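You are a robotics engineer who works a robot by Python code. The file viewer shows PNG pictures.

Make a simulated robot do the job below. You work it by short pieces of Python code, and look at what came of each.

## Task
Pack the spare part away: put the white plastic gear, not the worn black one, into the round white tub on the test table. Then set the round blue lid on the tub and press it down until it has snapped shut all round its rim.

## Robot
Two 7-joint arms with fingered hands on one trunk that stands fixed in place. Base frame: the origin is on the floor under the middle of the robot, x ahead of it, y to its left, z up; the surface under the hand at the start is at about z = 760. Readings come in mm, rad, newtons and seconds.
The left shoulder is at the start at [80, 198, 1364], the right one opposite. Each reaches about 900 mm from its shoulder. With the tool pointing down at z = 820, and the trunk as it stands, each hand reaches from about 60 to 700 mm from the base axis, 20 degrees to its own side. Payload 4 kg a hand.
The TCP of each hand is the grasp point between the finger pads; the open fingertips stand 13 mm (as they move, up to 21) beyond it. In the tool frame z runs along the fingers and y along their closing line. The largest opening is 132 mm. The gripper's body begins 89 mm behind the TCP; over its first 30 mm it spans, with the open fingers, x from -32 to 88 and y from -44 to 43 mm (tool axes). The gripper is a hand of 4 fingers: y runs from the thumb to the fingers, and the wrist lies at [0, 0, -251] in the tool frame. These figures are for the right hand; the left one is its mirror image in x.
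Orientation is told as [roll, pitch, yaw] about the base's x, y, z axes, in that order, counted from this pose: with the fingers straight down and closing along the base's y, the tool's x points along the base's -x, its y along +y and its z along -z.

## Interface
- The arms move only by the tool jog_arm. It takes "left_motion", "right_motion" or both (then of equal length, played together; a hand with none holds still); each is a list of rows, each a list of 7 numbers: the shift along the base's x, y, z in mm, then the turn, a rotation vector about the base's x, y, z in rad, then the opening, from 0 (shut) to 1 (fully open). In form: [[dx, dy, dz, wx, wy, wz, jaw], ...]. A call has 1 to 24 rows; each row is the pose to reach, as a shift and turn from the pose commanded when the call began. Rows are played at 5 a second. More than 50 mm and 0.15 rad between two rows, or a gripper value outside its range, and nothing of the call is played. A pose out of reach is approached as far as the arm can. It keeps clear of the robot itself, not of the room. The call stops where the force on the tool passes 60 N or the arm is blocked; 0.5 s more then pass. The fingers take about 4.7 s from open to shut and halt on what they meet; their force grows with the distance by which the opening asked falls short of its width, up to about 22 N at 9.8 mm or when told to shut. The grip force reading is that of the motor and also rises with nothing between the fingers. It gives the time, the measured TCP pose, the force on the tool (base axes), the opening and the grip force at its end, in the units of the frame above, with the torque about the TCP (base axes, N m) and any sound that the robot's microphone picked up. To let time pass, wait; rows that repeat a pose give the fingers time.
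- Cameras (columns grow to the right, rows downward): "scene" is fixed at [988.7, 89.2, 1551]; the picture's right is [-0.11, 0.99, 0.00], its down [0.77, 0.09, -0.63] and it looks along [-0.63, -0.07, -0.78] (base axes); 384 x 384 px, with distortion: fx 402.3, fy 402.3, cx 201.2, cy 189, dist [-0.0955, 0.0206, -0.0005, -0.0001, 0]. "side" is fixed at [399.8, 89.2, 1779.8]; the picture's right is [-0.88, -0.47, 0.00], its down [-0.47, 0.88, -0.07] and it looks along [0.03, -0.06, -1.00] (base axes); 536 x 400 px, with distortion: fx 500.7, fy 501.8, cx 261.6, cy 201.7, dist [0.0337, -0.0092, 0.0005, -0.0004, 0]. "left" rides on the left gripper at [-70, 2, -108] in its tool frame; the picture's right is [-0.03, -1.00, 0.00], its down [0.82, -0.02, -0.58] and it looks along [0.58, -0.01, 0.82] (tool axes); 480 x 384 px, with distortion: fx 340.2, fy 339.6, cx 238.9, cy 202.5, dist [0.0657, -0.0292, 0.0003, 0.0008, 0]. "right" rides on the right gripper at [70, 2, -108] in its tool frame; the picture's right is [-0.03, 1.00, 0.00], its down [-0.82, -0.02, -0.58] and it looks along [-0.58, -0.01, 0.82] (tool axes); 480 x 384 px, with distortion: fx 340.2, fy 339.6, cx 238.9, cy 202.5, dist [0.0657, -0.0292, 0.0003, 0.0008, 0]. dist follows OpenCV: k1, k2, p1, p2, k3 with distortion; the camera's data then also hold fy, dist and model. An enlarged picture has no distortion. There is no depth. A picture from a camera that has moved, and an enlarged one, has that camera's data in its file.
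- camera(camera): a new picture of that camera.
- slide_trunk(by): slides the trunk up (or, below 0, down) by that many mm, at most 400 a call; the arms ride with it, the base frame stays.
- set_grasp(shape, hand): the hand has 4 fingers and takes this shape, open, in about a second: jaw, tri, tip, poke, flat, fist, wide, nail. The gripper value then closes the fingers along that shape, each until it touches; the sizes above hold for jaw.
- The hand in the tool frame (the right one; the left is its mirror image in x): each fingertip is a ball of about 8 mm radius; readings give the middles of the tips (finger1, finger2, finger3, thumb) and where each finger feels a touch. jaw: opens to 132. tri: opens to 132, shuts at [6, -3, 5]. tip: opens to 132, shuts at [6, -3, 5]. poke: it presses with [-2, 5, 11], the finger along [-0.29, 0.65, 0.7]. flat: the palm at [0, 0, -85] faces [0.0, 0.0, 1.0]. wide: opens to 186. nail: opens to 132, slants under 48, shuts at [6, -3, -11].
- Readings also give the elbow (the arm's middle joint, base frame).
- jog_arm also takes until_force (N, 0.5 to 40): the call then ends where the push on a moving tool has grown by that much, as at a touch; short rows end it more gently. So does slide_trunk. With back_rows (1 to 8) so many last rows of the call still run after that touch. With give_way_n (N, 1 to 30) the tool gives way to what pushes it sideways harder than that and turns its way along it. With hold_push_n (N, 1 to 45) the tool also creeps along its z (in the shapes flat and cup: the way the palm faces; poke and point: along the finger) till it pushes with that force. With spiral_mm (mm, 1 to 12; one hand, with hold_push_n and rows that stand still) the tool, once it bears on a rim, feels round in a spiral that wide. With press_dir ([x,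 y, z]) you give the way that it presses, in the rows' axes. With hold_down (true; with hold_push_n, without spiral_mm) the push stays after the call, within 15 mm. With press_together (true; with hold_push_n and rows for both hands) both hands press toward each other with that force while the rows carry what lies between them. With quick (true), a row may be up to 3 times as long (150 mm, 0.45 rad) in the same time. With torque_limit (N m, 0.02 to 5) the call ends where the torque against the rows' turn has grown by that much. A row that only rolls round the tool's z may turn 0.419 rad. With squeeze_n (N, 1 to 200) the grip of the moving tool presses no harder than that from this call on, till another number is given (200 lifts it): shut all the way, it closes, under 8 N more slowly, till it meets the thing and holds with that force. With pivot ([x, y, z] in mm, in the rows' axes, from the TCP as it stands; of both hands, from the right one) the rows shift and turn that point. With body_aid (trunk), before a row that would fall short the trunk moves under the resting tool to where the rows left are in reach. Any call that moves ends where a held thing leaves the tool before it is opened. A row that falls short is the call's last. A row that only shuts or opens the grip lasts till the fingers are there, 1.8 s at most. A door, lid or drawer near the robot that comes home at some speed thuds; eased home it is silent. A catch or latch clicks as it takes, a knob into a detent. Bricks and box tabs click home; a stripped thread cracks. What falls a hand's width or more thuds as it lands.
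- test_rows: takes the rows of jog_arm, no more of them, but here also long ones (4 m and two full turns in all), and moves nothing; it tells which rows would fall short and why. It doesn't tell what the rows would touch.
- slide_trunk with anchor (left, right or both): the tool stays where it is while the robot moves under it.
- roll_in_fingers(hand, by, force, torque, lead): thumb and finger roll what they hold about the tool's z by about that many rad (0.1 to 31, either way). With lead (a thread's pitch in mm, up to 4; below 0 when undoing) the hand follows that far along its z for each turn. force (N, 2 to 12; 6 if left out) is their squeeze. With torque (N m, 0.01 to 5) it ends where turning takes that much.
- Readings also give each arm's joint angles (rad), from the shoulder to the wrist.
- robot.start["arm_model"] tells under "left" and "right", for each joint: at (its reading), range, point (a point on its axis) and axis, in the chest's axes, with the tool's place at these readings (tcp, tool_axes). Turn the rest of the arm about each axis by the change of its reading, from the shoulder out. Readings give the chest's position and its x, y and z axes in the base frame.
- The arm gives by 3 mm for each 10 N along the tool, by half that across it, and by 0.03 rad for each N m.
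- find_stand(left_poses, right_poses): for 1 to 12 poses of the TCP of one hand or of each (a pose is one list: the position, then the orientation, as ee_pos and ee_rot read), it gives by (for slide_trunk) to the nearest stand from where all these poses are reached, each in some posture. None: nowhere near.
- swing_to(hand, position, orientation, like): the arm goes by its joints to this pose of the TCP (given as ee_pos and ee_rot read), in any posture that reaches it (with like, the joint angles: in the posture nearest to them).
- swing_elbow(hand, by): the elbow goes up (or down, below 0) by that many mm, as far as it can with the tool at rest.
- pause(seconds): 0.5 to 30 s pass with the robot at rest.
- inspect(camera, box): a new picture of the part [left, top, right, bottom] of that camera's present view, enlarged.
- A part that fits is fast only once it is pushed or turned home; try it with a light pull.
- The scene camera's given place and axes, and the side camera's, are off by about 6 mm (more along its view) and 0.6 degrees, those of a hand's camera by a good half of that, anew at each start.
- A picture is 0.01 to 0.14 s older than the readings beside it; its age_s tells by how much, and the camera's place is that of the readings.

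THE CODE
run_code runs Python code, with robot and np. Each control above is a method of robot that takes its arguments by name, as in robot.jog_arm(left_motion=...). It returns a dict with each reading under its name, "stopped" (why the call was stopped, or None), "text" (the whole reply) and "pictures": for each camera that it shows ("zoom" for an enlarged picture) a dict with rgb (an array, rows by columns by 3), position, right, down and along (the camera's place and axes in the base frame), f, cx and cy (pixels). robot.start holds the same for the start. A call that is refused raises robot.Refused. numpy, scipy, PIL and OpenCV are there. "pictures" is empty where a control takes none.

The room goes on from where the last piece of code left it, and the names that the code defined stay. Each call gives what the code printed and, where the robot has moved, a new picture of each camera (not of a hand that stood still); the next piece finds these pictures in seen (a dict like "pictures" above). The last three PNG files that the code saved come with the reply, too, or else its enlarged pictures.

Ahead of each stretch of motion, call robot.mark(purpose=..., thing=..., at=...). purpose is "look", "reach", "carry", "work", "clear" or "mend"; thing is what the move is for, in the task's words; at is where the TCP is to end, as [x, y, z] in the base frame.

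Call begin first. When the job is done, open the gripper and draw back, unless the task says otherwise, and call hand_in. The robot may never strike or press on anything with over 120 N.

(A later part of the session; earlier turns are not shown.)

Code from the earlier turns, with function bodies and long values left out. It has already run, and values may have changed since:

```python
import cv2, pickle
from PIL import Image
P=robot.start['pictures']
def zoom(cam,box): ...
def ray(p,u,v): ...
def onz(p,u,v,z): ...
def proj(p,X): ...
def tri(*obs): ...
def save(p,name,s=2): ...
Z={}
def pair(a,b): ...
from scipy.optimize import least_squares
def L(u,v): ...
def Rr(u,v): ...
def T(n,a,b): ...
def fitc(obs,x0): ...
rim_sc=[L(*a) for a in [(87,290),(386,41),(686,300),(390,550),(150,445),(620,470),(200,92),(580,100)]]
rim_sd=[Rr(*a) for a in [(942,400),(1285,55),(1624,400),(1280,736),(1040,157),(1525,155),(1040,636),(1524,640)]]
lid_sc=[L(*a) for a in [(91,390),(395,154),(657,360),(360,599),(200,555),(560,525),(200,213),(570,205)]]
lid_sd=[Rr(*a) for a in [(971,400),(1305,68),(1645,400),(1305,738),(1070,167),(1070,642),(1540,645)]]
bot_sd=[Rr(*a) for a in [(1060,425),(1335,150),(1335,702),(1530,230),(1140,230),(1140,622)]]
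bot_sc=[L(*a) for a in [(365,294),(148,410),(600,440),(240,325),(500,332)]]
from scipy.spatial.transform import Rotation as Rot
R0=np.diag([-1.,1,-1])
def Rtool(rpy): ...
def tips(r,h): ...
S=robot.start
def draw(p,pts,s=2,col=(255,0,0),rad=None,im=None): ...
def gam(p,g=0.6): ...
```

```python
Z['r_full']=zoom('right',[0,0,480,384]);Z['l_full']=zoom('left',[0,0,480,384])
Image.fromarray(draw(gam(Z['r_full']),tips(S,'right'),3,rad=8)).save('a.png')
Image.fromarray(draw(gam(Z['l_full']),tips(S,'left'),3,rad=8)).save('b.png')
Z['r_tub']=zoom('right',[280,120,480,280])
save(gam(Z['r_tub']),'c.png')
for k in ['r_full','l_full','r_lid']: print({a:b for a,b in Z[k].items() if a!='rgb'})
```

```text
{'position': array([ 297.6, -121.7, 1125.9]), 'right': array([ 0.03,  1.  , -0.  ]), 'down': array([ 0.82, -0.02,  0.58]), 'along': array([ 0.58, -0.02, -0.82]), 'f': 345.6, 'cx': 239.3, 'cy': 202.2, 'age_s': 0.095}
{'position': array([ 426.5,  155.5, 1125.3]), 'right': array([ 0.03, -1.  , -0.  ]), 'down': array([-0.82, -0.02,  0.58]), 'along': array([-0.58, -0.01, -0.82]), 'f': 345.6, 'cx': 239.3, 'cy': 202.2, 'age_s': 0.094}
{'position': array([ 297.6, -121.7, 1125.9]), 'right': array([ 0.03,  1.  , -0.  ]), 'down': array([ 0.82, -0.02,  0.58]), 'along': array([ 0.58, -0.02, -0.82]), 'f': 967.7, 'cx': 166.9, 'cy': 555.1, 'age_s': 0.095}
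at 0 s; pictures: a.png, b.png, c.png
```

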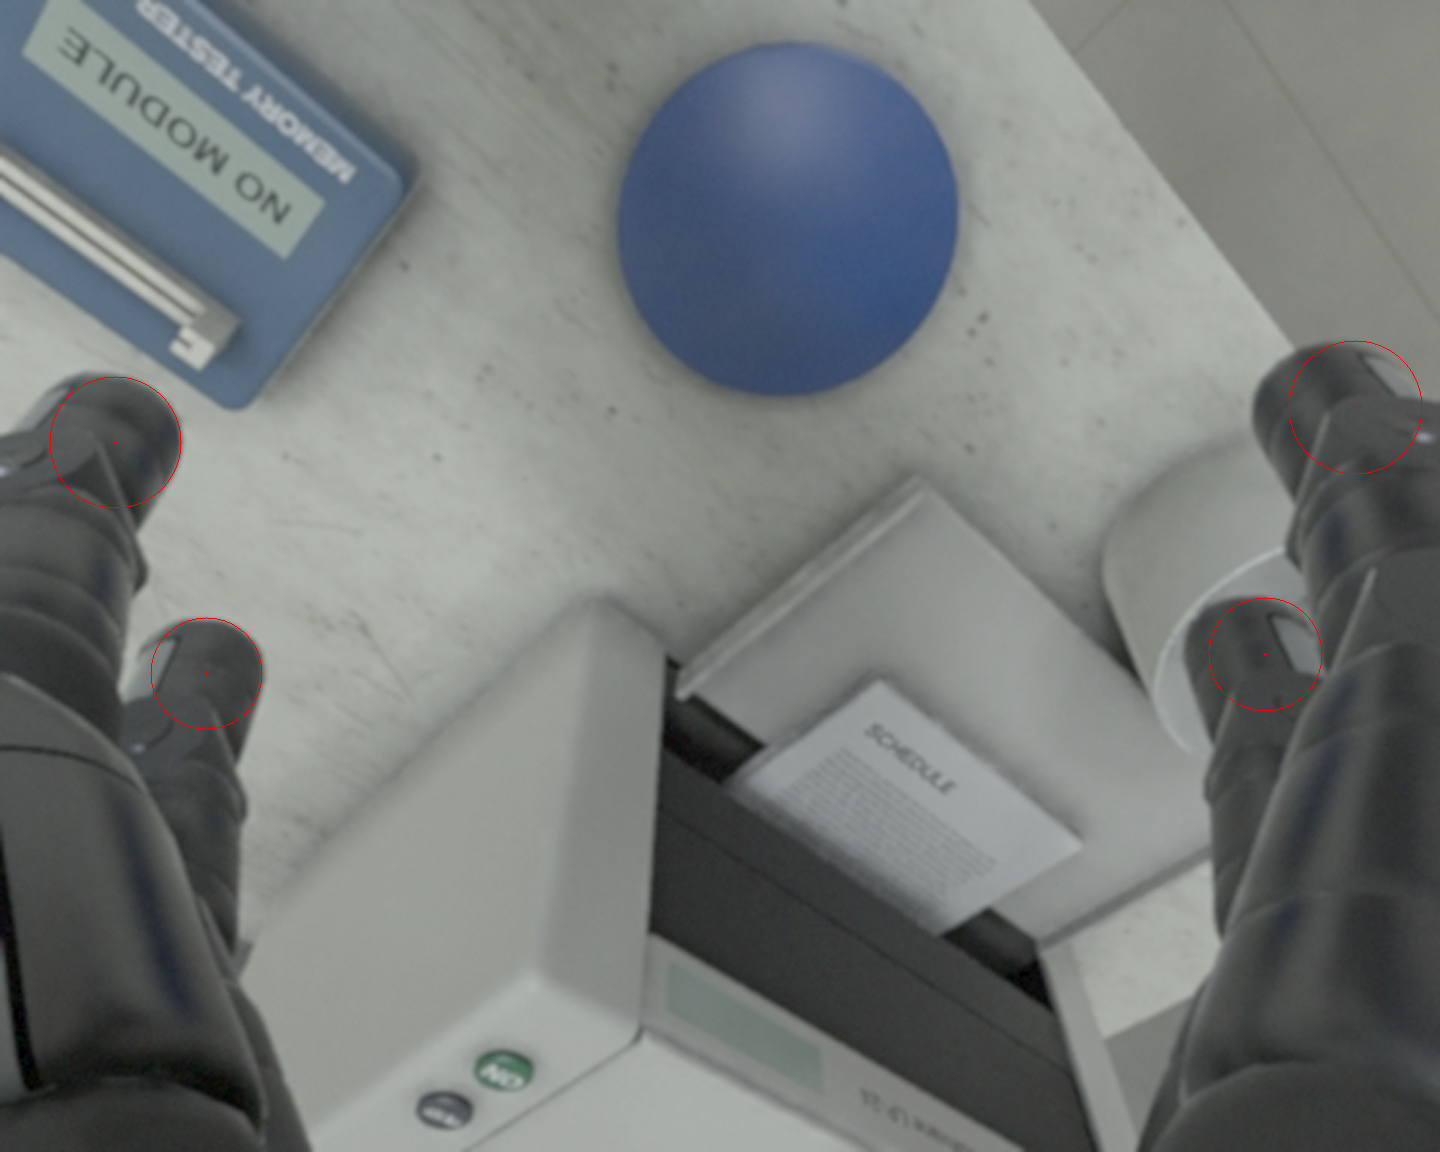

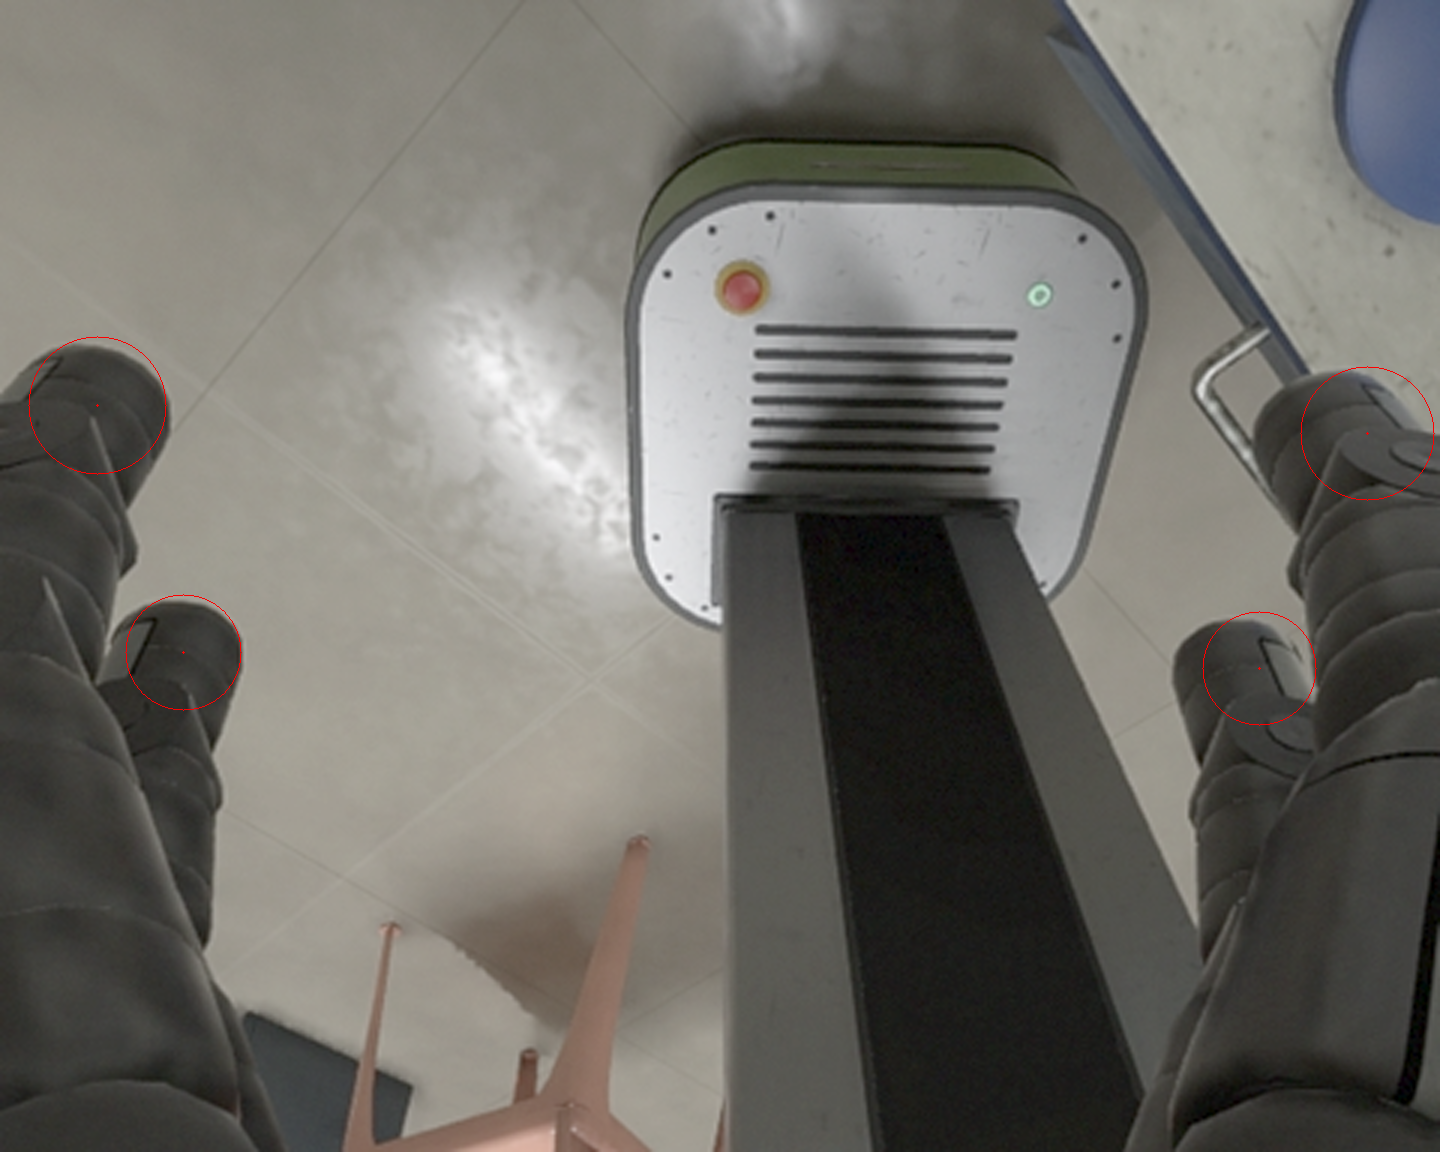

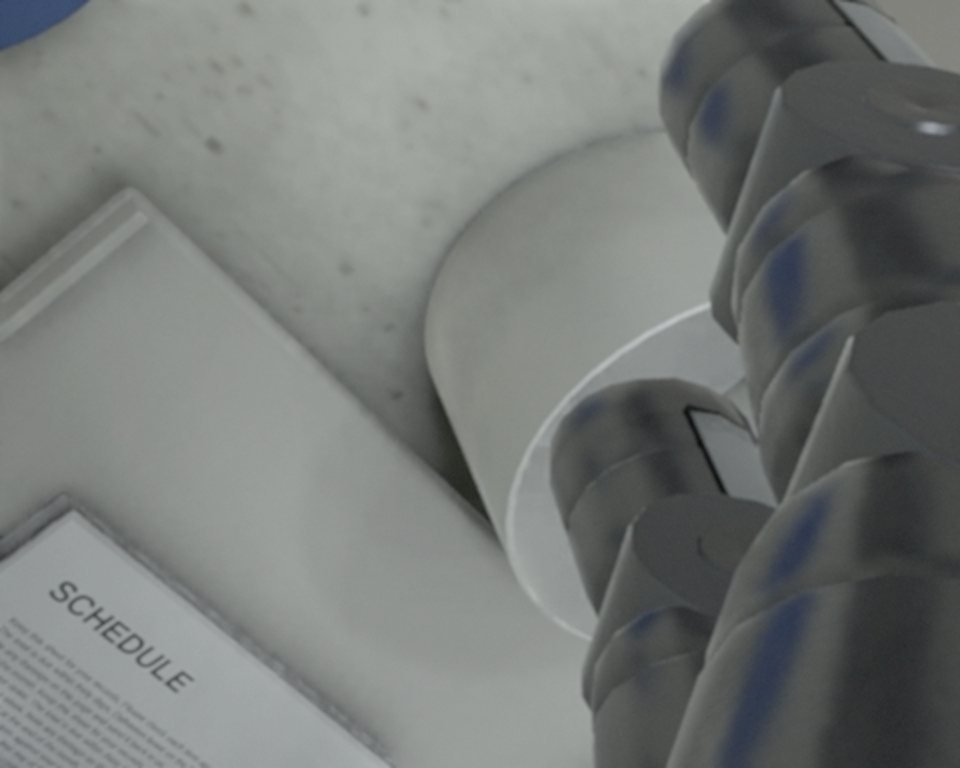

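```python
Z['sc_big']=zoom('scene',[60,190,280,384]);Z['sd_big']=zoom('side',[20,40,300,280])
Z['sd_full']=P['side'];Z['sc_full']=P['scene']
CAM={'sc':0,'sd':1,'r':2,'l':3}
def px(u,v,s): return ((u+.5)/s-.5,(v+.5)/s-.5)
def corr(p,c):
    B=np.stack([p['right'],p['down'],p['along']],1)
    B2=B@Rot.from_rotvec(c[3:]).as_matrix()
    q=dict(p);q['position']=p['position']+B@c[:3];q['right'],q['down'],q['along']=B2.T
    return q
def nomtips(r,h):
    t=np.array([[18,74,5],[-18,74,5],[-18,-74,5],[18,-74,5]],float)
    if h=='left': t[:,0]*=-1
    return np.array(r[h+'_ee_pos'])+t@Rtool(r[h+'_ee_rot']).T
tR=nomtips(S,'right');tL=nomtips(S,'left')
known=[('sc_R',px(1040,862,3),tR[0],1),('sc_R',px(1005,994,3),tR[1],1),('sc_R',px(200,929,3),tR[2],1),('sc_R',px(257,801,3),tR[3],1),
('sc_L',px(982,1019,3),tL[0],1),('sc_L',px(139,954,3),tL[3],1),
('sd_L',px(424,257,2),tL[3],1),('sd_L',px(680,389,2),tL[2],1),('sd_lid',px(599,467,2),tR[1],1),('sd_lid',px(852,597,2),tR[0],1),
('r_full',px(1325,411,3),tR[0],.6),('r_full',px(1244,654,3),tR[1],.6),('r_full',px(203,675,3),tR[2],.6),('r_full',px(110,439,3),tR[3],.6),
('l_full',px(97,414,3),tL[0],.6),('l_full',px(182,658,3),tL[1],.6),('l_full',px(1233,676,3),tL[2],.6),('l_full',px(1326,437,3),tL[3],.6)]
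feat={
'tA':[('sc_lid',px(700,556,2),.4),('sd_lid',px(172,691,2),.4),('r_lid',px(829,570,2),.4)],
'tB':[('sc_lid',px(680,577,2),.4),('sd_lid',px(152,657,2),.4),('r_lid',px(808,598,2),.4)],
'tC':[('sc_lid',px(666,514,2),.4),('sd_lid',px(245,671,2),.4),('r_lid',px(791,522,2),.4)],
'tD':[('sc_tub',px(10,427,2),.4),('sd_tub',px(815,88,2),.4)],
'tE':[('sc_lid',px(516,152,2),.4),('l_full',px(1389,251,3),1)],
'tF':[('sc_gear',px(690,323,2),.4),('sd_gear',px(515,712,2),.4)],
'whub':[('sc_gear',px(312,546,2),.3),('sd_gear',px(409,236,2),.3)],
'wtop':[('sc_gear',px(310,563,2),.4),('sd_gear',px(420,240,2),.4)],
'bhub':[('sc_gear',px(590,190,2),.3),('sd_gear',px(641,657,2),.3)],
'corner':[('sc_gear',px(357,220,2),1),('sd_gear',px(613,369,2),1)],
'corner2':[('sc_lid',px(533,646,2),1),('sd_big',px(861,388,2),1.5),('r_tub',px(140,214,2),1)],
'pap1':[('sc_big',px(476,405,3),1.5),('sd_big',px(745,305,2),1.5),('r_full',px(882,680,3),1.5)],
'pap2':[('sc_big',px(686,658,3),1.5),('sd_big',px(508,377,2),1.5),('r_full',px(1084,846,3),1.5)],
'on':[('sc_big',px(67,176,3),1),('sd_full',(243.5,40),2),('r_full',px(504,1072,3),1)],
'pr1':[('sc_big',px(622,737,3),2),('sd_big',px(291,236,2),2)],
'pr2':[('sc_big',px(700,840,3),3),('sd_big',px(218,253,2),3)],
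'estop':[('l_full',px(742,291,3),3),('sd_full',(331,290.5),3)],
'led':[('l_full',px(1040,294,3),3),('sd_full',(369,215.5),3)],
}
def BA(verbose=True):
    global C,F,ZT
    names=list(feat)
    X0=[tri(*[(Z[k],*uv) for k,uv,s in feat[n]])[0] for n in names]
    def rr(k,uv,X,s,c):
        o,d=ray(corr(Z[k],c[CAM[k.split('_')[0]]]),*uv)
        return np.cross(X-o,d)/s
    def res(x):
        c=x[:24].reshape(4,6)*[1,1,1,.01,.01,.01];zt=x[24];Xs=x[25:].reshape(-1,3);r=[]
        for i in range(4):
            k=1 if i<2 else .55
            r+=list(c[i]/(k*np.array([4,4,6,.007,.007,.007])))
        for k,uv,X,s in known: r+=list(rr(k,uv,X,s,c))
        for n,X in zip(names,Xs):
            for k,uv,s in feat[n]: r+=list(rr(k,uv,X,s,c))
            if n[0]=='t': r.append((X[2]-zt)/.3)
        r.append((zt-ZTP[0])/ZTP[1])
        return np.array(r)
    s=least_squares(res,np.r_[np.zeros(24),755,np.ravel(X0)],loss='soft_l1',f_scale=2)
    C=s.x[:24].reshape(4,6)*[1,1,1,.01,.01,.01];ZT=s.x[24];F=dict(zip(names,s.x[25:].reshape(-1,3)))
    print('C',C*[1,1,1,57.3,57.3,57.3],'zt',ZT,'cost',s.cost)
    if verbose:
        for k,uv,X,sg in known: print(k,round(np.linalg.norm(rr(k,uv,X,1,C)),2),end='; ')
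        for n in names: print(n,F[n],[round(float(np.linalg.norm(rr(k,uv,F[n],1,C))),1) for k,uv,sg in feat[n]])
ZTP=(760,8)
BA()
def cz(k): return corr(Z[k],C[CAM[k.split('_')[0]]])
lid_r=[px(*a,2) for a in [(145,400),(465,60),(785,370),(455,718),(230,175),(700,160),(700,603),(230,622)]]
print('rim',fitc([(cz('sc_tub'),rim_sc),(cz('sd_tub'),rim_sd)],[520,90,840,55]))
print('floor',fitc([(cz('sc_tub'),bot_sc),(cz('sd_tub'),bot_sd)],[520,90,770,55]))
print('lid',fitc([(cz('sc_lid'),lid_sc),(cz('sd_lid'),lid_sd),(cz('r_lid'),lid_r)],[400,-90,770,55]))
save(zoom('scene',[150,270,270,384]),'a.png',2)
```

```text
C [[ 4.65 -0.88  7.54  0.1   0.38 -0.32]
 [-1.29 -0.62  8.7   0.19 -0.03  0.12]
 [ 1.19  0.33 -2.54  0.04  0.28 -0.  ]
 [ 1.93 -0.17 -3.5   0.13  0.02  0.07]] zt 760.7151131238454 cost 15.150833097704115
sc_R 1.3; sc_R 1.18; sc_R 0.1; sc_R 0.26; sc_L 0.47; sc_L 1.55; sd_L 0.83; sd_L 0.25; sd_lid 0.79; sd_lid 1.25; r_full 0.45; r_full 0.46; r_full 0.46; r_full 0.46; l_full 0.14; l_full 0.58; l_full 0.31; l_full 0.77; tA [429.43 -26.22 760.73] [0.1, 0.2, 0.1]
tB [435.06 -29.61 760.72] [0.1, 0.1, 0.1]
tC [419.9  -34.81 760.73] [0.0, 0.1, 0.1]
tD [517.78  13.43 760.68] [0.1, 0.1]
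tE [328.56 -82.23 760.72] [0.1, 0.5]
tF [652.37 189.26 760.72] [0.0, 0.0]
whub [703.76 125.93 774.16] [0.0, 0.0]
wtop [703.99 126.01 766.85] [0.1, 0.1]
bhub [635.22 170.09 772.28] [0.0, 0.0]
corner [656.38 128.71 797.15] [0.0, 0.0]
corner2 [480.22 -49.16 797.78] [0.5, 0.5, 0.5]
pap1 [565.97 -59.99 798.71] [0.9, 1.4, 1.1]
pap2 [667.44  41.83 800.3 ] [0.8, 1.2, 0.9]
on [ 581.79 -189.72  957.9 ] [0.2, 1.2, 0.2]
pr1 [757.49  37.3  951.88] [0.8, 0.8]
pr2 [785.1   63.09 952.94] [0.3, 0.3]
estop [151.82 127.11 280.76] [0.5, 0.5]
led [ 149.14 -124.53  260.98] [0.3, 0.3]
rim (array([527.48,  84.59, 839.85,  53.97]), np.float64(0.42170829216418526))
floor (array([527.64,  84.45, 763.09,  47.12]), np.float64(0.2148825845383831))
lid (array([396.76, -98.23, 769.94,  57.48]), np.float64(0.3664508175909018))
at 0 s; pictures: a.png
```

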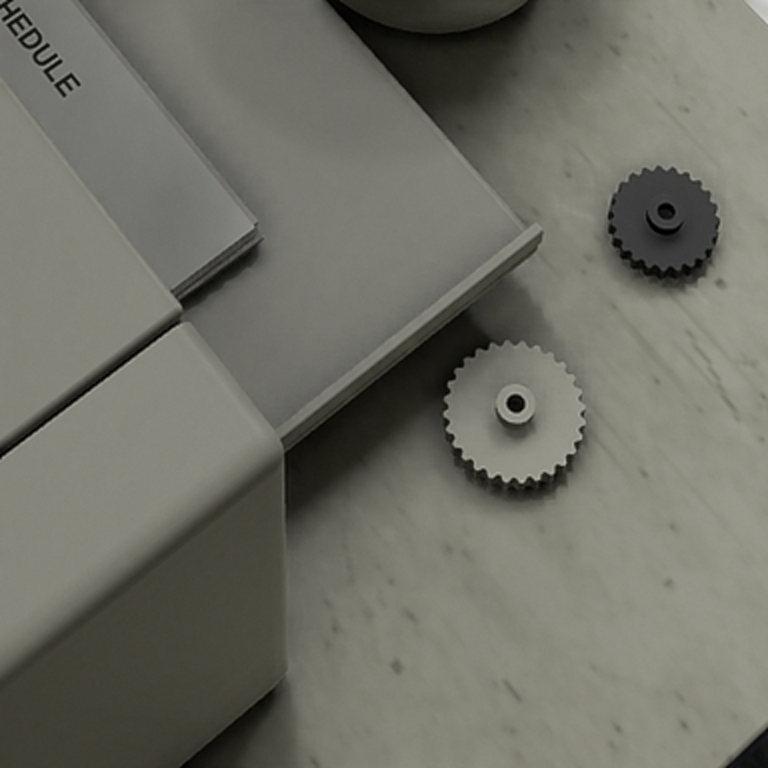

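```python
def onx(p,u,v,x):
    o,d=ray(p,u,v); return o+d*(x-o[0])/d[0]
tcp=np.array(S['right_ee_pos'])
for n,uv,xo in [('pip-',(205,727),27),('pip+',(885,775),27),('dip-',(178,867),26),('dip+',(967,928),26),('mcp-',(338,522),28),('mcp+',(693,545),28)]:
    X=onx(cz('sc_R'),*px(*uv,3),tcp[0]+xo); print(n,(X-tcp)@R0)
g=cz('sd_gear')
print('gear dia',np.linalg.norm(onz(g,*Rr(1057,240),767)-onz(g,*Rr(1319,240),767)),'hub',np.linalg.norm(onz(g,*Rr(1141,236),774)-onz(g,*Rr(1213,236),774)))
a=onz(g,*Rr(1371,372),797.3);b=onz(g,*Rr(1260,0),797.3);print(a,b,np.degrees(np.arctan2(*(b-a)[1::-1])))
a2=onz(cz('sc_gear'),*L(363,227),797.3);b2=onz(cz('sc_gear'),*L(0,510),797.3);print(a2,b2,np.degrees(np.arctan2(*(b2-a2)[1::-1])))
u=(b-a)/np.linalg.norm(b-a);print('dist',np.cross(u,F['wtop']-a)[2])
for yaw in (45,225):
    print(yaw,robot.find_stand(left_poses=[[704,126,774,0,0,np.radians(yaw)],[527,84,800,0,0,np.radians(yaw)],[704,126,880,0,0,np.radians(yaw)]],right_poses=[[397,-98,774,0,0,0],[527,84,850,0,0,0]])['text'])
p0=np.array(S['left_ee_pos'])
print(robot.test_rows(left_motion=[[*(np.array([704,126,860])-p0),0,0,.785,.5],[*(np.array([704,126,772])-p0),0,0,.785,.5],[*(np.array([717,139,772])-p0),0,0,.785,.5],[*(np.array([704,126,880])-p0),0,0,.785,.5],[*(np.array([527,84,880])-p0),0,0,.785,.5],[*(np.array([527,84,780])-p0),0,0,.785,.5]])['text'])
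p0=np.array(S['right_ee_pos'])
print(robot.test_rows(right_motion=[[*(np.array([397,-98,772])-p0),0,0,0,1],[*(np.array([397,-98,880])-p0),0,0,0,1],[*(np.array([527,84,880])-p0),0,0,0,1],[*(np.array([527,84,835])-p0),0,0,0,1]])['text'])
```

```text
pip- [-27.   -59.11 -48.28]
pip+ [-27.    57.91 -49.84]
dip- [-26.   -71.05 -16.03]
dip+ [-26.    69.2  -17.14]
mcp- [-28.   -27.45 -92.93]
mcp+ [-28.    30.84 -93.85]
gear dia 44.56859757378189 hub 12.163127670697493
[657.56 129.87 797.3 ] [703.64  84.34 797.3 ] -44.65507319005605
[657.56 129.82 797.3 ] [712.27  74.42 797.3 ] -45.35774551400625
dist 29.888833211936273
45 by: None
225 by: None
left hand would fall short: row 1, 2, 3, 4 (row 1: the arm is stretched; short by 30.0 mm and 0.052 rad; another posture of the arm reaches the last pose; with body_aid the robot looks for a place from which the rows are in reach)
left fingertips at the last pose, as now bent (base frame): [[487.0, 150.0, 775.0], [461.0, 125.0, 775.0], [566.0, 20.0, 775.0], [591.0, 46.0, 775.0]]
every row is in reach
right fingertips at the last pose, as now bent (base frame): [[507.0, 158.0, 831.0], [543.0, 158.0, 831.0], [543.0, 10.0, 831.0], [507.0, 10.0, 831.0]]
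at 0 s; pictures: scene, side
```

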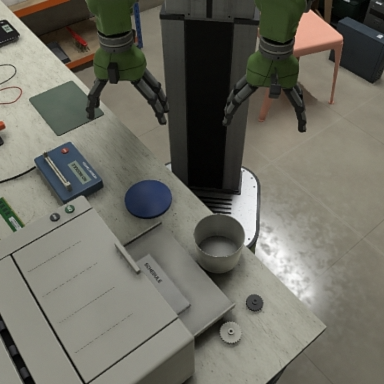

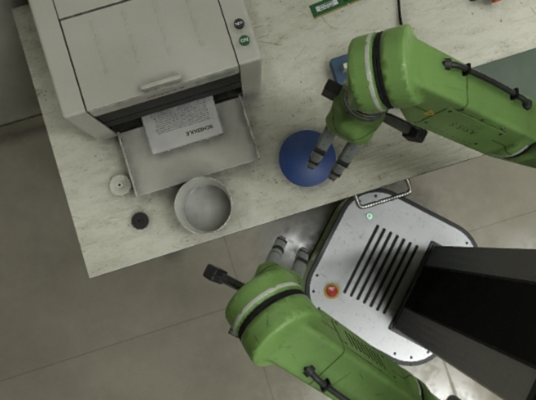

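```python
for pos in ([704,126,774],[704,126,850],[717,139,780],[527,84,800],[527,84,880]):
    print(pos,robot.find_stand(left_poses=[[*pos,0,0,.785]])['text'])
print(robot.find_stand(left_poses=[[704,126,774,0,0,.785],[704,126,830,0,0,.785],[527,84,880,0,0,.785],[527,84,790,0,0,.785]])['text'])
AM=S['arm_model']
def fk(h,q,chest=(0.5,0.1,1363.4),pts=False):
    m=AM[h];R=np.eye(3);t=np.zeros(3);PP=[]
    for i in range(7):
        a=np.array(m['axis'][i]);a/=np.linalg.norm(a);p=np.array(m['point'][i])
        PP.append(R@p+t+chest)
        Ri=Rot.from_rotvec(a*(q[i]-m['at'][i])).as_matrix()
        t=R@(p-Ri@p)+t;R=R@Ri
    o=(R@np.array(m['tcp'])+t+chest,R@np.array(m['tool_axes']).T)
    return o+(np.array(PP),) if pts else o
def ik(h,pos,R,dz=0,q0=None):
    m=AM[h];lo,hi=np.array(m['range']).T
    q0=np.clip(np.array(m['at'] if q0 is None else q0),lo+1e-3,hi-1e-3)
    def res(q):
        p,Rq=fk(h,q,np.array([.5,.1,1363.4+dz]));return np.r_[p-pos,300*Rot.from_matrix(Rq@R.T).as_rotvec(),.3*(q-q0)]
    s=least_squares(res,q0,bounds=(lo,hi));return s.x,np.linalg.norm(s.fun[:6])
for dz in (0,-50,-100,-150,-200,-250,-300):
    for lean in (0,10,20,30):
        R=Rot.from_rotvec(np.radians(lean)*np.array([.707,-.707,0])).as_matrix()@Rtool([0,0,.785])
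        q,e=ik('left',np.array([704,126,774]),R,dz);print(dz,lean,R[:,2],q,round(e,1))
    print('   tub',ik('left',np.array([527,84,880]),Rtool([0,0,.785]),dz),'\n   right',ik('right',np.array([397,-98,860]),Rtool([0,0,0]),dz),ik('right',np.array([527,84,870]),Rtool([0,0,0]),dz))
```

```text
[704, 126, 774] by: None
[704, 126, 850] by: None
[717, 139, 780] by: None
[527, 84, 800] by: -100.0
[527, 84, 880] by: 0.0
by: None
0 0 [ 0.  0. -1.] [-0.11  1.06 -0.21  0.33  2.79  1.26 -1.02] 54.6
0 10 [ 0.12  0.12 -0.98] [-0.17  1.04 -0.21  0.33  2.66  1.16 -0.86] 38.3
0 20 [ 0.24  0.24 -0.94] [-0.23  1.01 -0.21  0.33  2.49  1.08 -0.67] 26.8
0 30 [ 0.35  0.35 -0.87] [-0.28  0.98 -0.21  0.33  2.28  1.03 -0.46] 21.2
   tub (array([-0.25,  0.05,  0.76,  0.95,  2.36,  2.21, -1.32]), np.float64(0.0014893549400506057)) 
   right (array([-0.3 , -0.54,  1.05,  1.25,  2.37,  2.19,  1.1 ]), np.float64(0.0008614033792376212)) (array([-0.56,  0.39,  0.55,  0.68,  2.48,  1.99,  1.47]), np.float64(0.002226855263941527))
-50 0 [ 0.  0. -1.] [-0.11  1.13 -0.21  0.33  2.75  1.39 -1.07] 35.9
-50 10 [ 0.12  0.12 -0.98] [-0.17  1.11 -0.21  0.33  2.62  1.29 -0.92] 18.5
-50 20 [ 0.24  0.24 -0.94] [-0.23  1.08 -0.21  0.33  2.47  1.21 -0.74] 5.8
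-50 30 [ 0.35  0.35 -0.87] [-0.29  0.93 -0.09  0.38  2.27  1.21 -0.59] 0.0
   tub (array([-0.25,  0.06,  0.82,  1.03,  2.2 ,  2.45, -1.48]), np.float64(0.0013858620857561503)) 
   right (array([-0.3 , -0.56,  1.13,  1.32,  2.22,  2.42,  0.95]), np.float64(0.0007426685528255501)) (array([-0.56,  0.37,  0.66,  0.74,  2.37,  2.19,  1.36]), np.float64(0.0018725936521906102))
-100 0 [ 0.  0. -1.] [-0.11  1.2  -0.21  0.33  2.7   1.52 -1.12] 20.1
-100 10 [ 0.12  0.12 -0.98] [-0.17  1.19 -0.21  0.33  2.58  1.43 -0.98] 2.0
-100 20 [ 0.24  0.24 -0.94] [-0.23  0.81  0.15  0.49  2.39  1.52 -0.93] 0.0
-100 30 [ 0.35  0.35 -0.87] [-0.29  0.67  0.25  0.55  2.23  1.47 -0.81] 0.0
   tub (array([-0.25,  0.09,  0.85,  1.09,  1.94,  2.76, -1.74]), np.float64(0.00134475569639216)) 
   right (array([-0.3 , -0.59,  1.27,  1.32,  2.02,  2.67,  0.75]), np.float64(0.0005085471369325044)) (array([-0.56,  0.37,  0.73,  0.77,  2.23,  2.4 ,  1.22]), np.float64(0.0016744815320554418))
-150 0 [ 0.  0. -1.] [-0.11  1.28 -0.21  0.33  2.64  1.65 -1.17] 7.4
-150 10 [ 0.12  0.12 -0.98] [-0.17  0.92  0.16  0.48  2.46  1.75 -1.14] 0.0
-150 20 [ 0.24  0.24 -0.94] [-0.23  0.71  0.32  0.58  2.32  1.72 -1.07] 0.0
-150 30 [ 0.35  0.35 -0.87] [-0.29  0.59  0.4   0.64  2.18  1.65 -0.96] 0.0
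   tub (array([-0.25,  0.03,  1.17,  0.85,  1.84,  2.86, -1.83]), np.float64(0.0009704880689724368)) 
   right (array([-0.3 , -0.67,  1.53,  1.2 ,  1.86,  2.85,  0.59]), np.float64(0.00017505439153017334)) (array([-0.56,  0.4 ,  0.8 ,  0.78,  2.06,  2.62,  1.05]), np.float64(0.0015461426417092872))
-200 0 [ 0.  0. -1.] [-0.11  1.19 -0.03  0.39  2.54  1.88 -1.27] 0.0
-200 10 [ 0.12  0.12 -0.98] [-0.17  0.86  0.29  0.54  2.37  1.95 -1.26] 0.0
-200 20 [ 0.24  0.24 -0.94] [-0.23  0.68  0.43  0.64  2.24  1.9  -1.19] 0.0
-200 30 [ 0.35  0.35 -0.87] [-0.29  0.56  0.5   0.7   2.12  1.81 -1.09] 0.0
   tub (array([-0.25,  0.03,  1.47,  0.56,  1.84,  2.86, -1.83]), np.float64(0.001258332533567007)) 
   right (array([-0.3 , -0.73,  1.66,  1.19,  1.84,  2.86,  0.58]), np.float64(24.020915473049154)) (array([-0.56,  0.44,  0.91,  0.71,  1.85,  2.86,  0.84]), np.float64(0.0014209989484259293))
-250 0 [ 0.  0. -1.] [-0.11  1.11  0.13  0.45  2.42  2.1  -1.39] 0.0
-250 10 [ 0.12  0.12 -0.98] [-0.17  0.86  0.37  0.58  2.27  2.12 -1.37] 0.0
-250 20 [ 0.24  0.24 -0.94] [-0.23  0.69  0.5   0.67  2.15  2.06 -1.31] 0.0
-250 30 [ 0.35  0.35 -0.87] [-0.29  0.56  0.58  0.74  2.05  1.96 -1.21] 0.0
   tub (array([-0.25,  0.13,  1.66,  0.27,  1.84,  2.86, -1.83]), np.float64(2.582275365403746)) 
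   right (array([-0.3 , -0.76,  1.66,  1.3 ,  1.85,  2.86,  0.58]), np.float64(60.47773374449338)) (array([-0.56,  0.48,  1.15,  0.44,  1.85,  2.86,  0.84]), np.float64(0.0014835079843992303))
-300 0 [ 0.  0. -1.] [-0.11  1.13  0.2   0.48  2.31  2.28 -1.5 ] 0.0
-300 10 [ 0.12  0.12 -0.98] [-0.17  0.9   0.41  0.6   2.17  2.28 -1.49] 0.0
-300 20 [ 0.24  0.24 -0.94] [-0.23  0.73  0.54  0.69  2.06  2.21 -1.43] 0.0
-300 30 [ 0.35  0.35 -0.87] [-0.29  0.6   0.63  0.75  1.96  2.1  -1.34] 0.0
   tub (array([-0.25,  0.37,  1.66,  0.03,  1.84,  2.86, -1.83]), np.float64(20.760840075510014)) 
   right (array([-0.3 , -0.78,  1.66,  1.4 ,  1.85,  2.86,  0.58]), np.float64(96.08352771738097)) (array([-0.56,  0.59,  1.29,  0.18,  1.85,  2.86,  0.84]), np.float64(0.0017558566210634458))
at 0 s; pictures: scene, side
```

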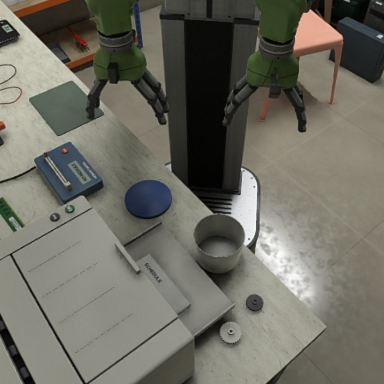

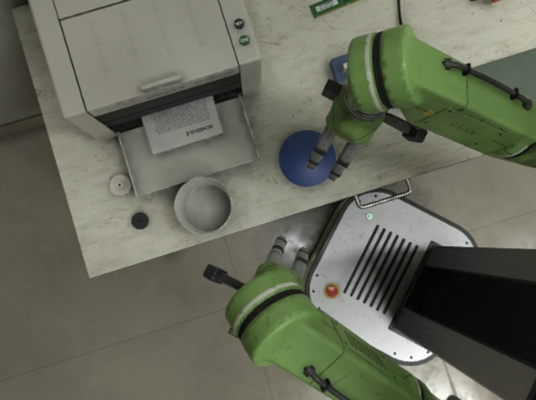

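```python
for x in (560,600,640,660,680,690,700):
    print(x,robot.find_stand(left_poses=[[x,126,774,0,0,.785]])['text'])
def rpy(R): return Rot.from_matrix(R@R0.T).as_euler('xyz')
p0=np.array(S['left_ee_pos'])
for ax,nm in (([0,-1,0],'fwd'),([.707,-.707,0],'normal'),([-.707,-.707,0],'along')):
  for lean in (0,5,10,15,20,30):
    R=Rot.from_rotvec(np.radians(lean)*np.array(ax)).as_matrix()@Rtool([0,0,.785])
    print(nm,lean,R[:,2],robot.find_stand(left_poses=[[704,126,774,*rpy(R)]])['text'],'|',robot.test_rows(left_motion=[[*(np.array([704,126,774])-p0),*Rot.from_matrix(R@R0.T).as_rotvec(),1]])['text'].split('\n')[0])
for dz in (-160,-180,-200,-220,-250):
    print(dz,robot.test_rows(left_motion=[[*(np.array([690,126,850-dz])-p0),0,0,.785,1],[*(np.array([704,126,810-dz])-p0),0,0,.785,1],[*(np.array([704,126,772-dz])-p0),0,0,.785,1],[*(np.array([717,139,778-dz])-p0),0,0,.785,1],[*(np.array([650,126,880-dz])-p0),0,0,.785,1],[*(np.array([527,84,880-dz])-p0),0,0,.785,1],[*(np.array([527,84,780-dz])-p0),0,0,.785,1]])['text'].split('\n')[0])
```

```text
560 by: -200.0
600 by: -300.0
640 by: -300.0
660 by: -300.0
680 by: -300.0
690 by: None
700 by: None
fwd 0 [ 0.  0. -1.] by: None | left hand would fall short: row 1 (row 1: the arm is stretched; short by 67.0 mm and 0.122 rad; the last pose is in reach with the trunk moved by -200.0 mm; with body_aid the robot looks for a place from which the rows are in reach)
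fwd 5 [ 0.09  0.   -1.  ] by: -300.0 | left hand would fall short: row 1 (row 1: the arm is stretched; short by 51.0 mm and 0.087 rad; the last pose is in reach with the trunk moved by -150.0 mm; with body_aid the robot looks for a place from which the rows are in reach)
fwd 10 [ 0.17  0.   -0.98] by: -300.0 | left hand would fall short: row 1 (row 1: the arm is stretched; short by 35.0 mm and 0.07 rad; the last pose is in reach with the trunk moved by -200.0 mm; with body_aid the robot looks for a place from which the rows are in reach)
fwd 15 [ 0.26  0.   -0.97] by: -300.0 | left hand would fall short: row 1 (row 1: joint 5 at its end (1 is at the shoulder); short by 18.0 mm and 0.035 rad; the last pose is in reach with the trunk moved by -150.0 mm; with body_aid the robot looks for a place from which the rows are in reach)
fwd 20 [ 0.34  0.   -0.94] by: -300.0 | every row is in reach
fwd 30 [ 0.5   0.   -0.87] by: -300.0 | every row is in reach
normal 0 [ 0.  0. -1.] by: None | left hand would fall short: row 1 (row 1: the arm is stretched; short by 67.0 mm and 0.122 rad; the last pose is in reach with the trunk moved by -200.0 mm; with body_aid the robot looks for a place from which the rows are in reach)
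normal 5 [ 0.06  0.06 -1.  ] by: None | left hand would fall short: row 1 (row 1: the arm is stretched; short by 56.0 mm and 0.105 rad; the last pose is in reach with the trunk moved by -150.0 mm; with body_aid the robot looks for a place from which the rows are in reach)
normal 10 [ 0.12  0.12 -0.98] by: -300.0 | left hand would fall short: row 1 (row 1: the arm is stretched; short by 48.0 mm and 0.087 rad; the last pose is in reach with the trunk moved by -100.0 mm; with body_aid the robot looks for a place from which the rows are in reach)
normal 15 [ 0.18  0.18 -0.97] by: -300.0 | left hand would fall short: row 1 (row 1: the arm is stretched; short by 39.0 mm and 0.07 rad; the last pose is in reach with the trunk moved by -100.0 mm; with body_aid the robot looks for a place from which the rows are in reach)
normal 20 [ 0.24  0.24 -0.94] by: -300.0 | left hand would fall short: row 1 (row 1: the arm is stretched; short by 32.0 mm and 0.07 rad; the last pose is in reach with the trunk moved by -200.0 mm; with body_aid the robot looks for a place from which the rows are in reach)
normal 30 [ 0.35  0.35 -0.87] by: -300.0 | left hand would fall short: row 1 (row 1: the arm is stretched; short by 24.0 mm and 0.052 rad; the last pose is in reach with the trunk moved by -150.0 mm; with body_aid the robot looks for a place from which the rows are in reach)
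along 0 [ 0.  0. -1.] by: None | left hand would fall short: row 1 (row 1: the arm is stretched; short by 67.0 mm and 0.122 rad; the last pose is in reach with the trunk moved by -200.0 mm; with body_aid the robot looks for a place from which the rows are in reach)
along 5 [ 0.06 -0.06 -1.  ] by: -300.0 | left hand would fall short: row 1 (row 1: the arm is stretched; short by 55.0 mm and 0.105 rad; the last pose is in reach with the trunk moved by -150.0 mm; with body_aid the robot looks for a place from which the rows are in reach)
along 10 [ 0.12 -0.12 -0.98] by: -300.0 | left hand would fall short: row 1 (row 1: joint 5 at its end (1 is at the shoulder); short by 49.0 mm and 0.087 rad; the last pose is in reach with the trunk moved by -100.0 mm; with body_aid the robot looks for a place from which the rows are in reach)
along 15 [ 0.18 -0.18 -0.97] by: -300.0 | left hand would fall short: row 1 (row 1: joint 5 at its end (1 is at the shoulder); short by 58.0 mm and 0.105 rad; the last pose is in reach with the trunk moved by -200.0 mm; with body_aid the robot looks for a place from which the rows are in reach)
along 20 [ 0.24 -0.24 -0.94] by: -300.0 | left hand would fall short: row 1 (row 1: joint 5 at its end (1 is at the shoulder); short by 80.0 mm and 0.157 rad; the last pose is in reach with the trunk moved by -150.0 mm; with body_aid the robot looks for a place from which the rows are in reach)
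along 30 [ 0.35 -0.35 -0.87] by: -300.0 | left hand would fall short: row 1 (row 1: joint 5 at its end (1 is at the shoulder); short by 127.0 mm and 0.279 rad; the last pose is in reach with the trunk moved by -100.0 mm; with body_aid the robot looks for a place from which the rows are in reach)
-160 left hand would fall short: row 3, 4 (row 3: the arm is stretched; short by 20.0 mm and 0.0 rad; another posture of the arm reaches the last pose; with body_aid the robot looks for a place from which the rows are in reach)
-180 left hand would fall short: row 4 (row 4: the arm is stretched; short by 20.0 mm and 0.0 rad; another posture of the arm reaches the last pose; with body_aid the robot looks for a place from which the rows are in reach)
-200 left hand would fall short: row 4 (row 4: the arm is stretched; short by 10.0 mm and 0.0 rad; another posture of the arm reaches the last pose; with body_aid the robot looks for a place from which the rows are in reach)
-220 every row is in reach
-250 left hand would fall short: row 6 (row 6: joint 3, 6 at its end (1 is at the shoulder); short by 8.0 mm and 0.0 rad; another posture of the arm reaches the last pose; with body_aid the robot looks for a place from which the rows are in reach)
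at 0 s; pictures: scene, side
```

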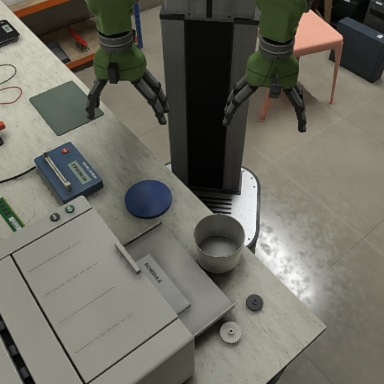

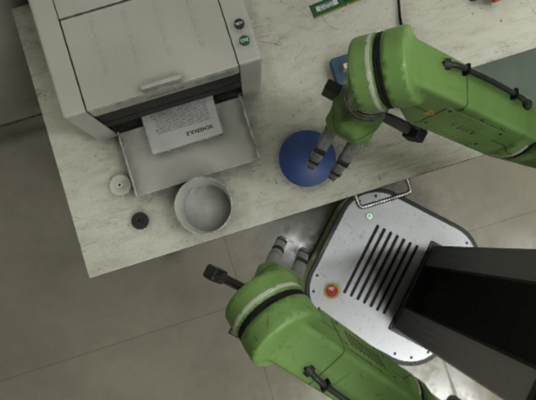

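```python
from scipy.interpolate import PchipInterpolator
last=S
def show(r,hs=('left','right')):
    global last
    last={**last,**r}
    print('t',r['time_s'],'stopped',r['stopped'])
    for l in r['text'].split('\n'):
        if not any(l.startswith(h+'_') for h in ('left','right') if h not in hs) and not l.startswith(('time_s','chest axes')): print('  ',l)
    return r
def rows(h,wps,n,jaw,R=None,jaw0=None):
    p0=np.array(last[h+'_ee_pos']);W=np.vstack([p0]+[np.array(w,float) for w in wps])
    s=np.r_[0,np.cumsum(np.linalg.norm(np.diff(W,axis=0),axis=1)+1e-6)];s/=s[-1]
    f=PchipInterpolator(s,W)
    rv=np.zeros(3) if R is None else Rot.from_matrix(R@Rtool(last[h+'_ee_rot']).T).as_rotvec()
    out=[]
    for i in range(1,n+1):
        t=i/n;u=t*t*(3-2*t)
        j=jaw if jaw0 is None else jaw0+(jaw-jaw0)*t
        out.append([float(a) for a in (*(f(u)-p0),*(rv*u),j)])
    return out
RL=Rtool([0,0,np.pi/4])
lm=rows('left',[[703,127,1052]],15,50/132,RL)
rm=rows('right',[[396.8,-98.2,1030]],15,1,Rtool([0,0,0]))
t=robot.test_rows(left_motion=lm,right_motion=rm)['text'];print(t)
if t.startswith('every'):
    robot.mark(purpose='reach',thing='white plastic gear',at=[703,127,832])
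    r=show(robot.jog_arm(left_motion=lm,right_motion=rm))
```

```text
right hand would fall short: row 14 (row 14: joint 3, 6 at its end (1 is at the shoulder); short by 3.0 mm and 0.0 rad; the last pose is in reach with the trunk moved by 50.0 mm; with body_aid the robot looks for a place from which the rows are in reach)
left fingertips at the last pose, as now bent (base frame): [[663.0, 193.0, 1047.0], [637.0, 168.0, 1047.0], [742.0, 63.0, 1047.0], [767.0, 89.0, 1047.0]]
right fingertips at the last pose, as now bent (base frame): [[377.0, -25.0, 1026.0], [413.0, -25.0, 1026.0], [413.0, -173.0, 1026.0], [377.0, -173.0, 1026.0]]
at 0 s; pictures: scene, side
```

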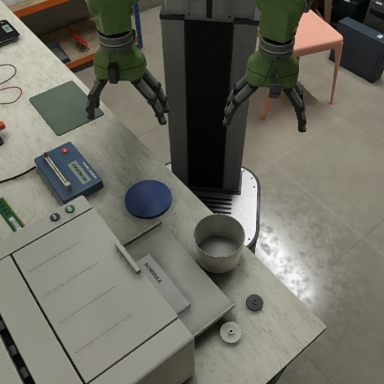

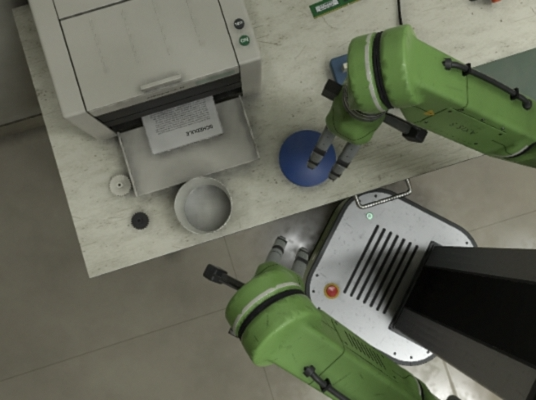

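```python
rm=rows('right',[[396.8,-98.2,1021]],15,1,Rtool([0,0,0]))
t=robot.test_rows(left_motion=lm,right_motion=rm)['text'];print(t)
if t.startswith('every'):
    robot.mark(purpose='reach',thing='white plastic gear',at=[703,127,832])
    r=show(robot.jog_arm(left_motion=lm,right_motion=rm))
    if r['stopped'] is None and np.linalg.norm(np.array(r['left_ee_pos'])-[703,127,1052])<6 and np.linalg.norm(np.array(r['right_ee_pos'])-[397,-98,1021])<6 and abs(r['chest position'][2]-1363.4)<10:
        r=show(robot.slide_trunk(by=-220))
```

```text
every row is in reach
left fingertips at the last pose, as now bent (base frame): [[663.0, 193.0, 1047.0], [637.0, 168.0, 1047.0], [742.0, 63.0, 1047.0], [767.0, 89.0, 1047.0]]
right fingertips at the last pose, as now bent (base frame): [[377.0, -25.0, 1017.0], [413.0, -25.0, 1017.0], [413.0, -173.0, 1017.0], [377.0, -173.0, 1017.0]]
t 4.2 stopped None
   left_ee_pos: [702.7, 125.9, 1050.8]
   left_ee_rot: [-0.002, 0.0, 0.781]
   left_force: [1.0, -0.5, 0.4]
   left_torque: [0.04, 0.02, -0.01]
   left_gripper_width: 50.2
   left_grip_force: 0.1
   left_shape: jaw
   left_fingertips: [[-18.3, 32.9, 4.9], [17.8, 32.8, 5.7], [17.4, -33.2, 4.8], [-18.7, -32.6, 4.6]]
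   left_joint angles: [-0.113, 1.042, 0.319, 0.414, 2.36, 2.211, -1.459]
   left_elbow: [396.3, 159.8, 1279.1]
   right_ee_pos: [395.4, -99.3, 1022.2]
   right_ee_rot: [0.0, 0.001, 0.0]
   right_force: [-0.5, 0.9, 1.0]
   right_torque: [0.0, 0.01, 0.01]
   right_gripper_width: 131.8
   right_grip_force: 0.2
   right_shape: jaw
   right_fingertips: [[18.6, 74.0, 5.1], [-18.1, 73.5, 5.0], [-18.3, -74.5, 5.8], [17.7, -74.2, 5.5]]
   right_joint angles: [-0.309, -0.726, 1.621, 1.169, 1.827, 2.88, 0.565]
   right_elbow: [121.3, -183.8, 1161.5]
   left joints allow a turn about the tool's z of: [1.571, -4.538]
   right joints allow a turn about the tool's z of: [2.269, -3.665]
   trunk travel left (down, up): [-773.0, 67.0]
   chest position: [3.7, -0.1, 1363.0]
t 7.2 stopped None
   left_ee_pos: [703.7, 127.1, 832.0]
   left_ee_rot: [-0.002, 0.0, 0.781]
   left_force: [-0.3, -0.6, -0.5]
   left_torque: [0.05, 0.02, 0.01]
   left_gripper_width: 50.2
   left_grip_force: 0.0
   left_shape: jaw
   left_fingertips: [[-18.3, 32.9, 4.9], [17.8, 32.8, 5.7], [17.4, -33.2, 4.8], [-18.7, -32.6, 4.6]]
   left_joint angles: [-0.113, 1.061, 0.253, 0.468, 2.351, 2.224, -1.468]
   left_elbow: [397.1, 159.0, 1057.3]
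   right_ee_pos: [395.5, -98.0, 802.3]
   right_ee_rot: [0.0, 0.001, 0.0]
   right_force: [0.1, 0.3, -0.1]
   right_torque: [-0.02, 0.02, -0.01]
   right_gripper_width: 131.8
   right_grip_force: 0.0
   right_shape: jaw
   right_fingertips: [[18.6, 74.0, 5.1], [-18.1, 73.5, 5.0], [-18.3, -74.5, 5.8], [17.7, -74.2, 5.5]]
   right_joint angles: [-0.307, -0.723, 1.613, 1.173, 1.841, 2.866, 0.578]
   right_elbow: [119.1, -183.9, 944.1]
   trunk travel left (down, up): [-553.0, 287.0]
   chest position: [4.1, 0.3, 1147.3]
at 7 s; pictures: scene, right, left, side
```

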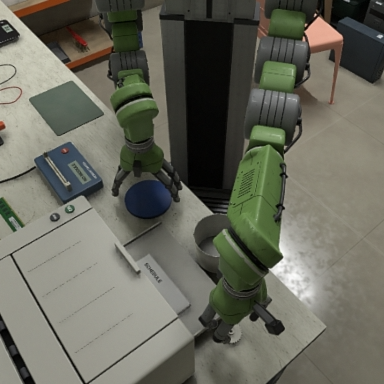

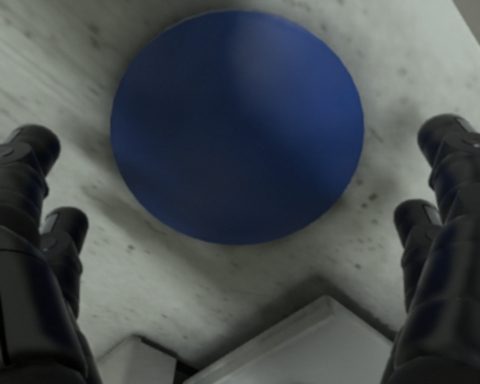

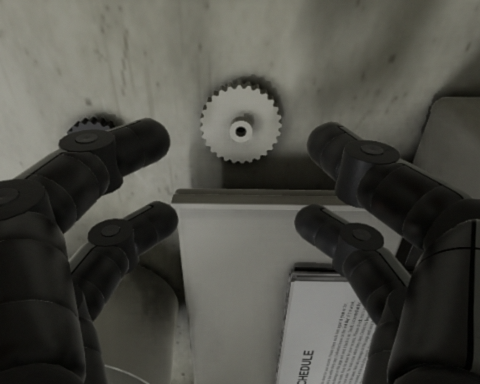

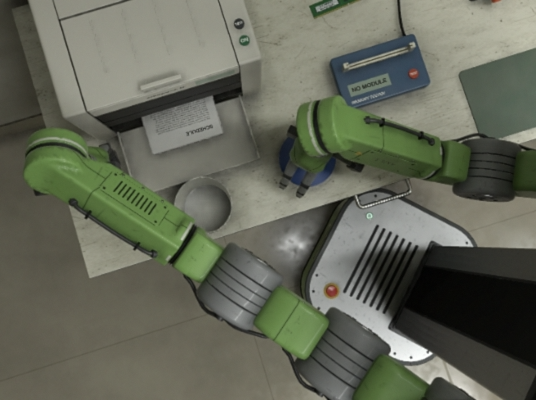

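```python
S1=last
Z['l_1']=zoom('left',[0,0,480,384]);Z['l_1z']=zoom('left',[130,60,370,252]);Z['r_1']=zoom('right',[0,0,480,384]);Z['sc_1']=zoom('scene',[185,255,290,360])
Image.fromarray(draw(gam(cz('l_1z')),[F['whub'],F['wtop'],F['corner']],2,im=draw(gam(cz('l_1z')),tips(last,'left'),2,rad=8))).save('a.png')
Image.fromarray(np.vstack([draw(gam(cz('l_1')),[F['whub'],F['tF']],2),draw(gam(cz('r_1')),[F['tA'],F['tB'],F['tC'],F['corner2']],2)])).save('b.png')
Image.fromarray(draw(gam(cz('sc_1')),tips(last,'left'),3,rad=8)).save('c.png')
```

```text
at 7 s; pictures: a.png, b.png, c.png
```

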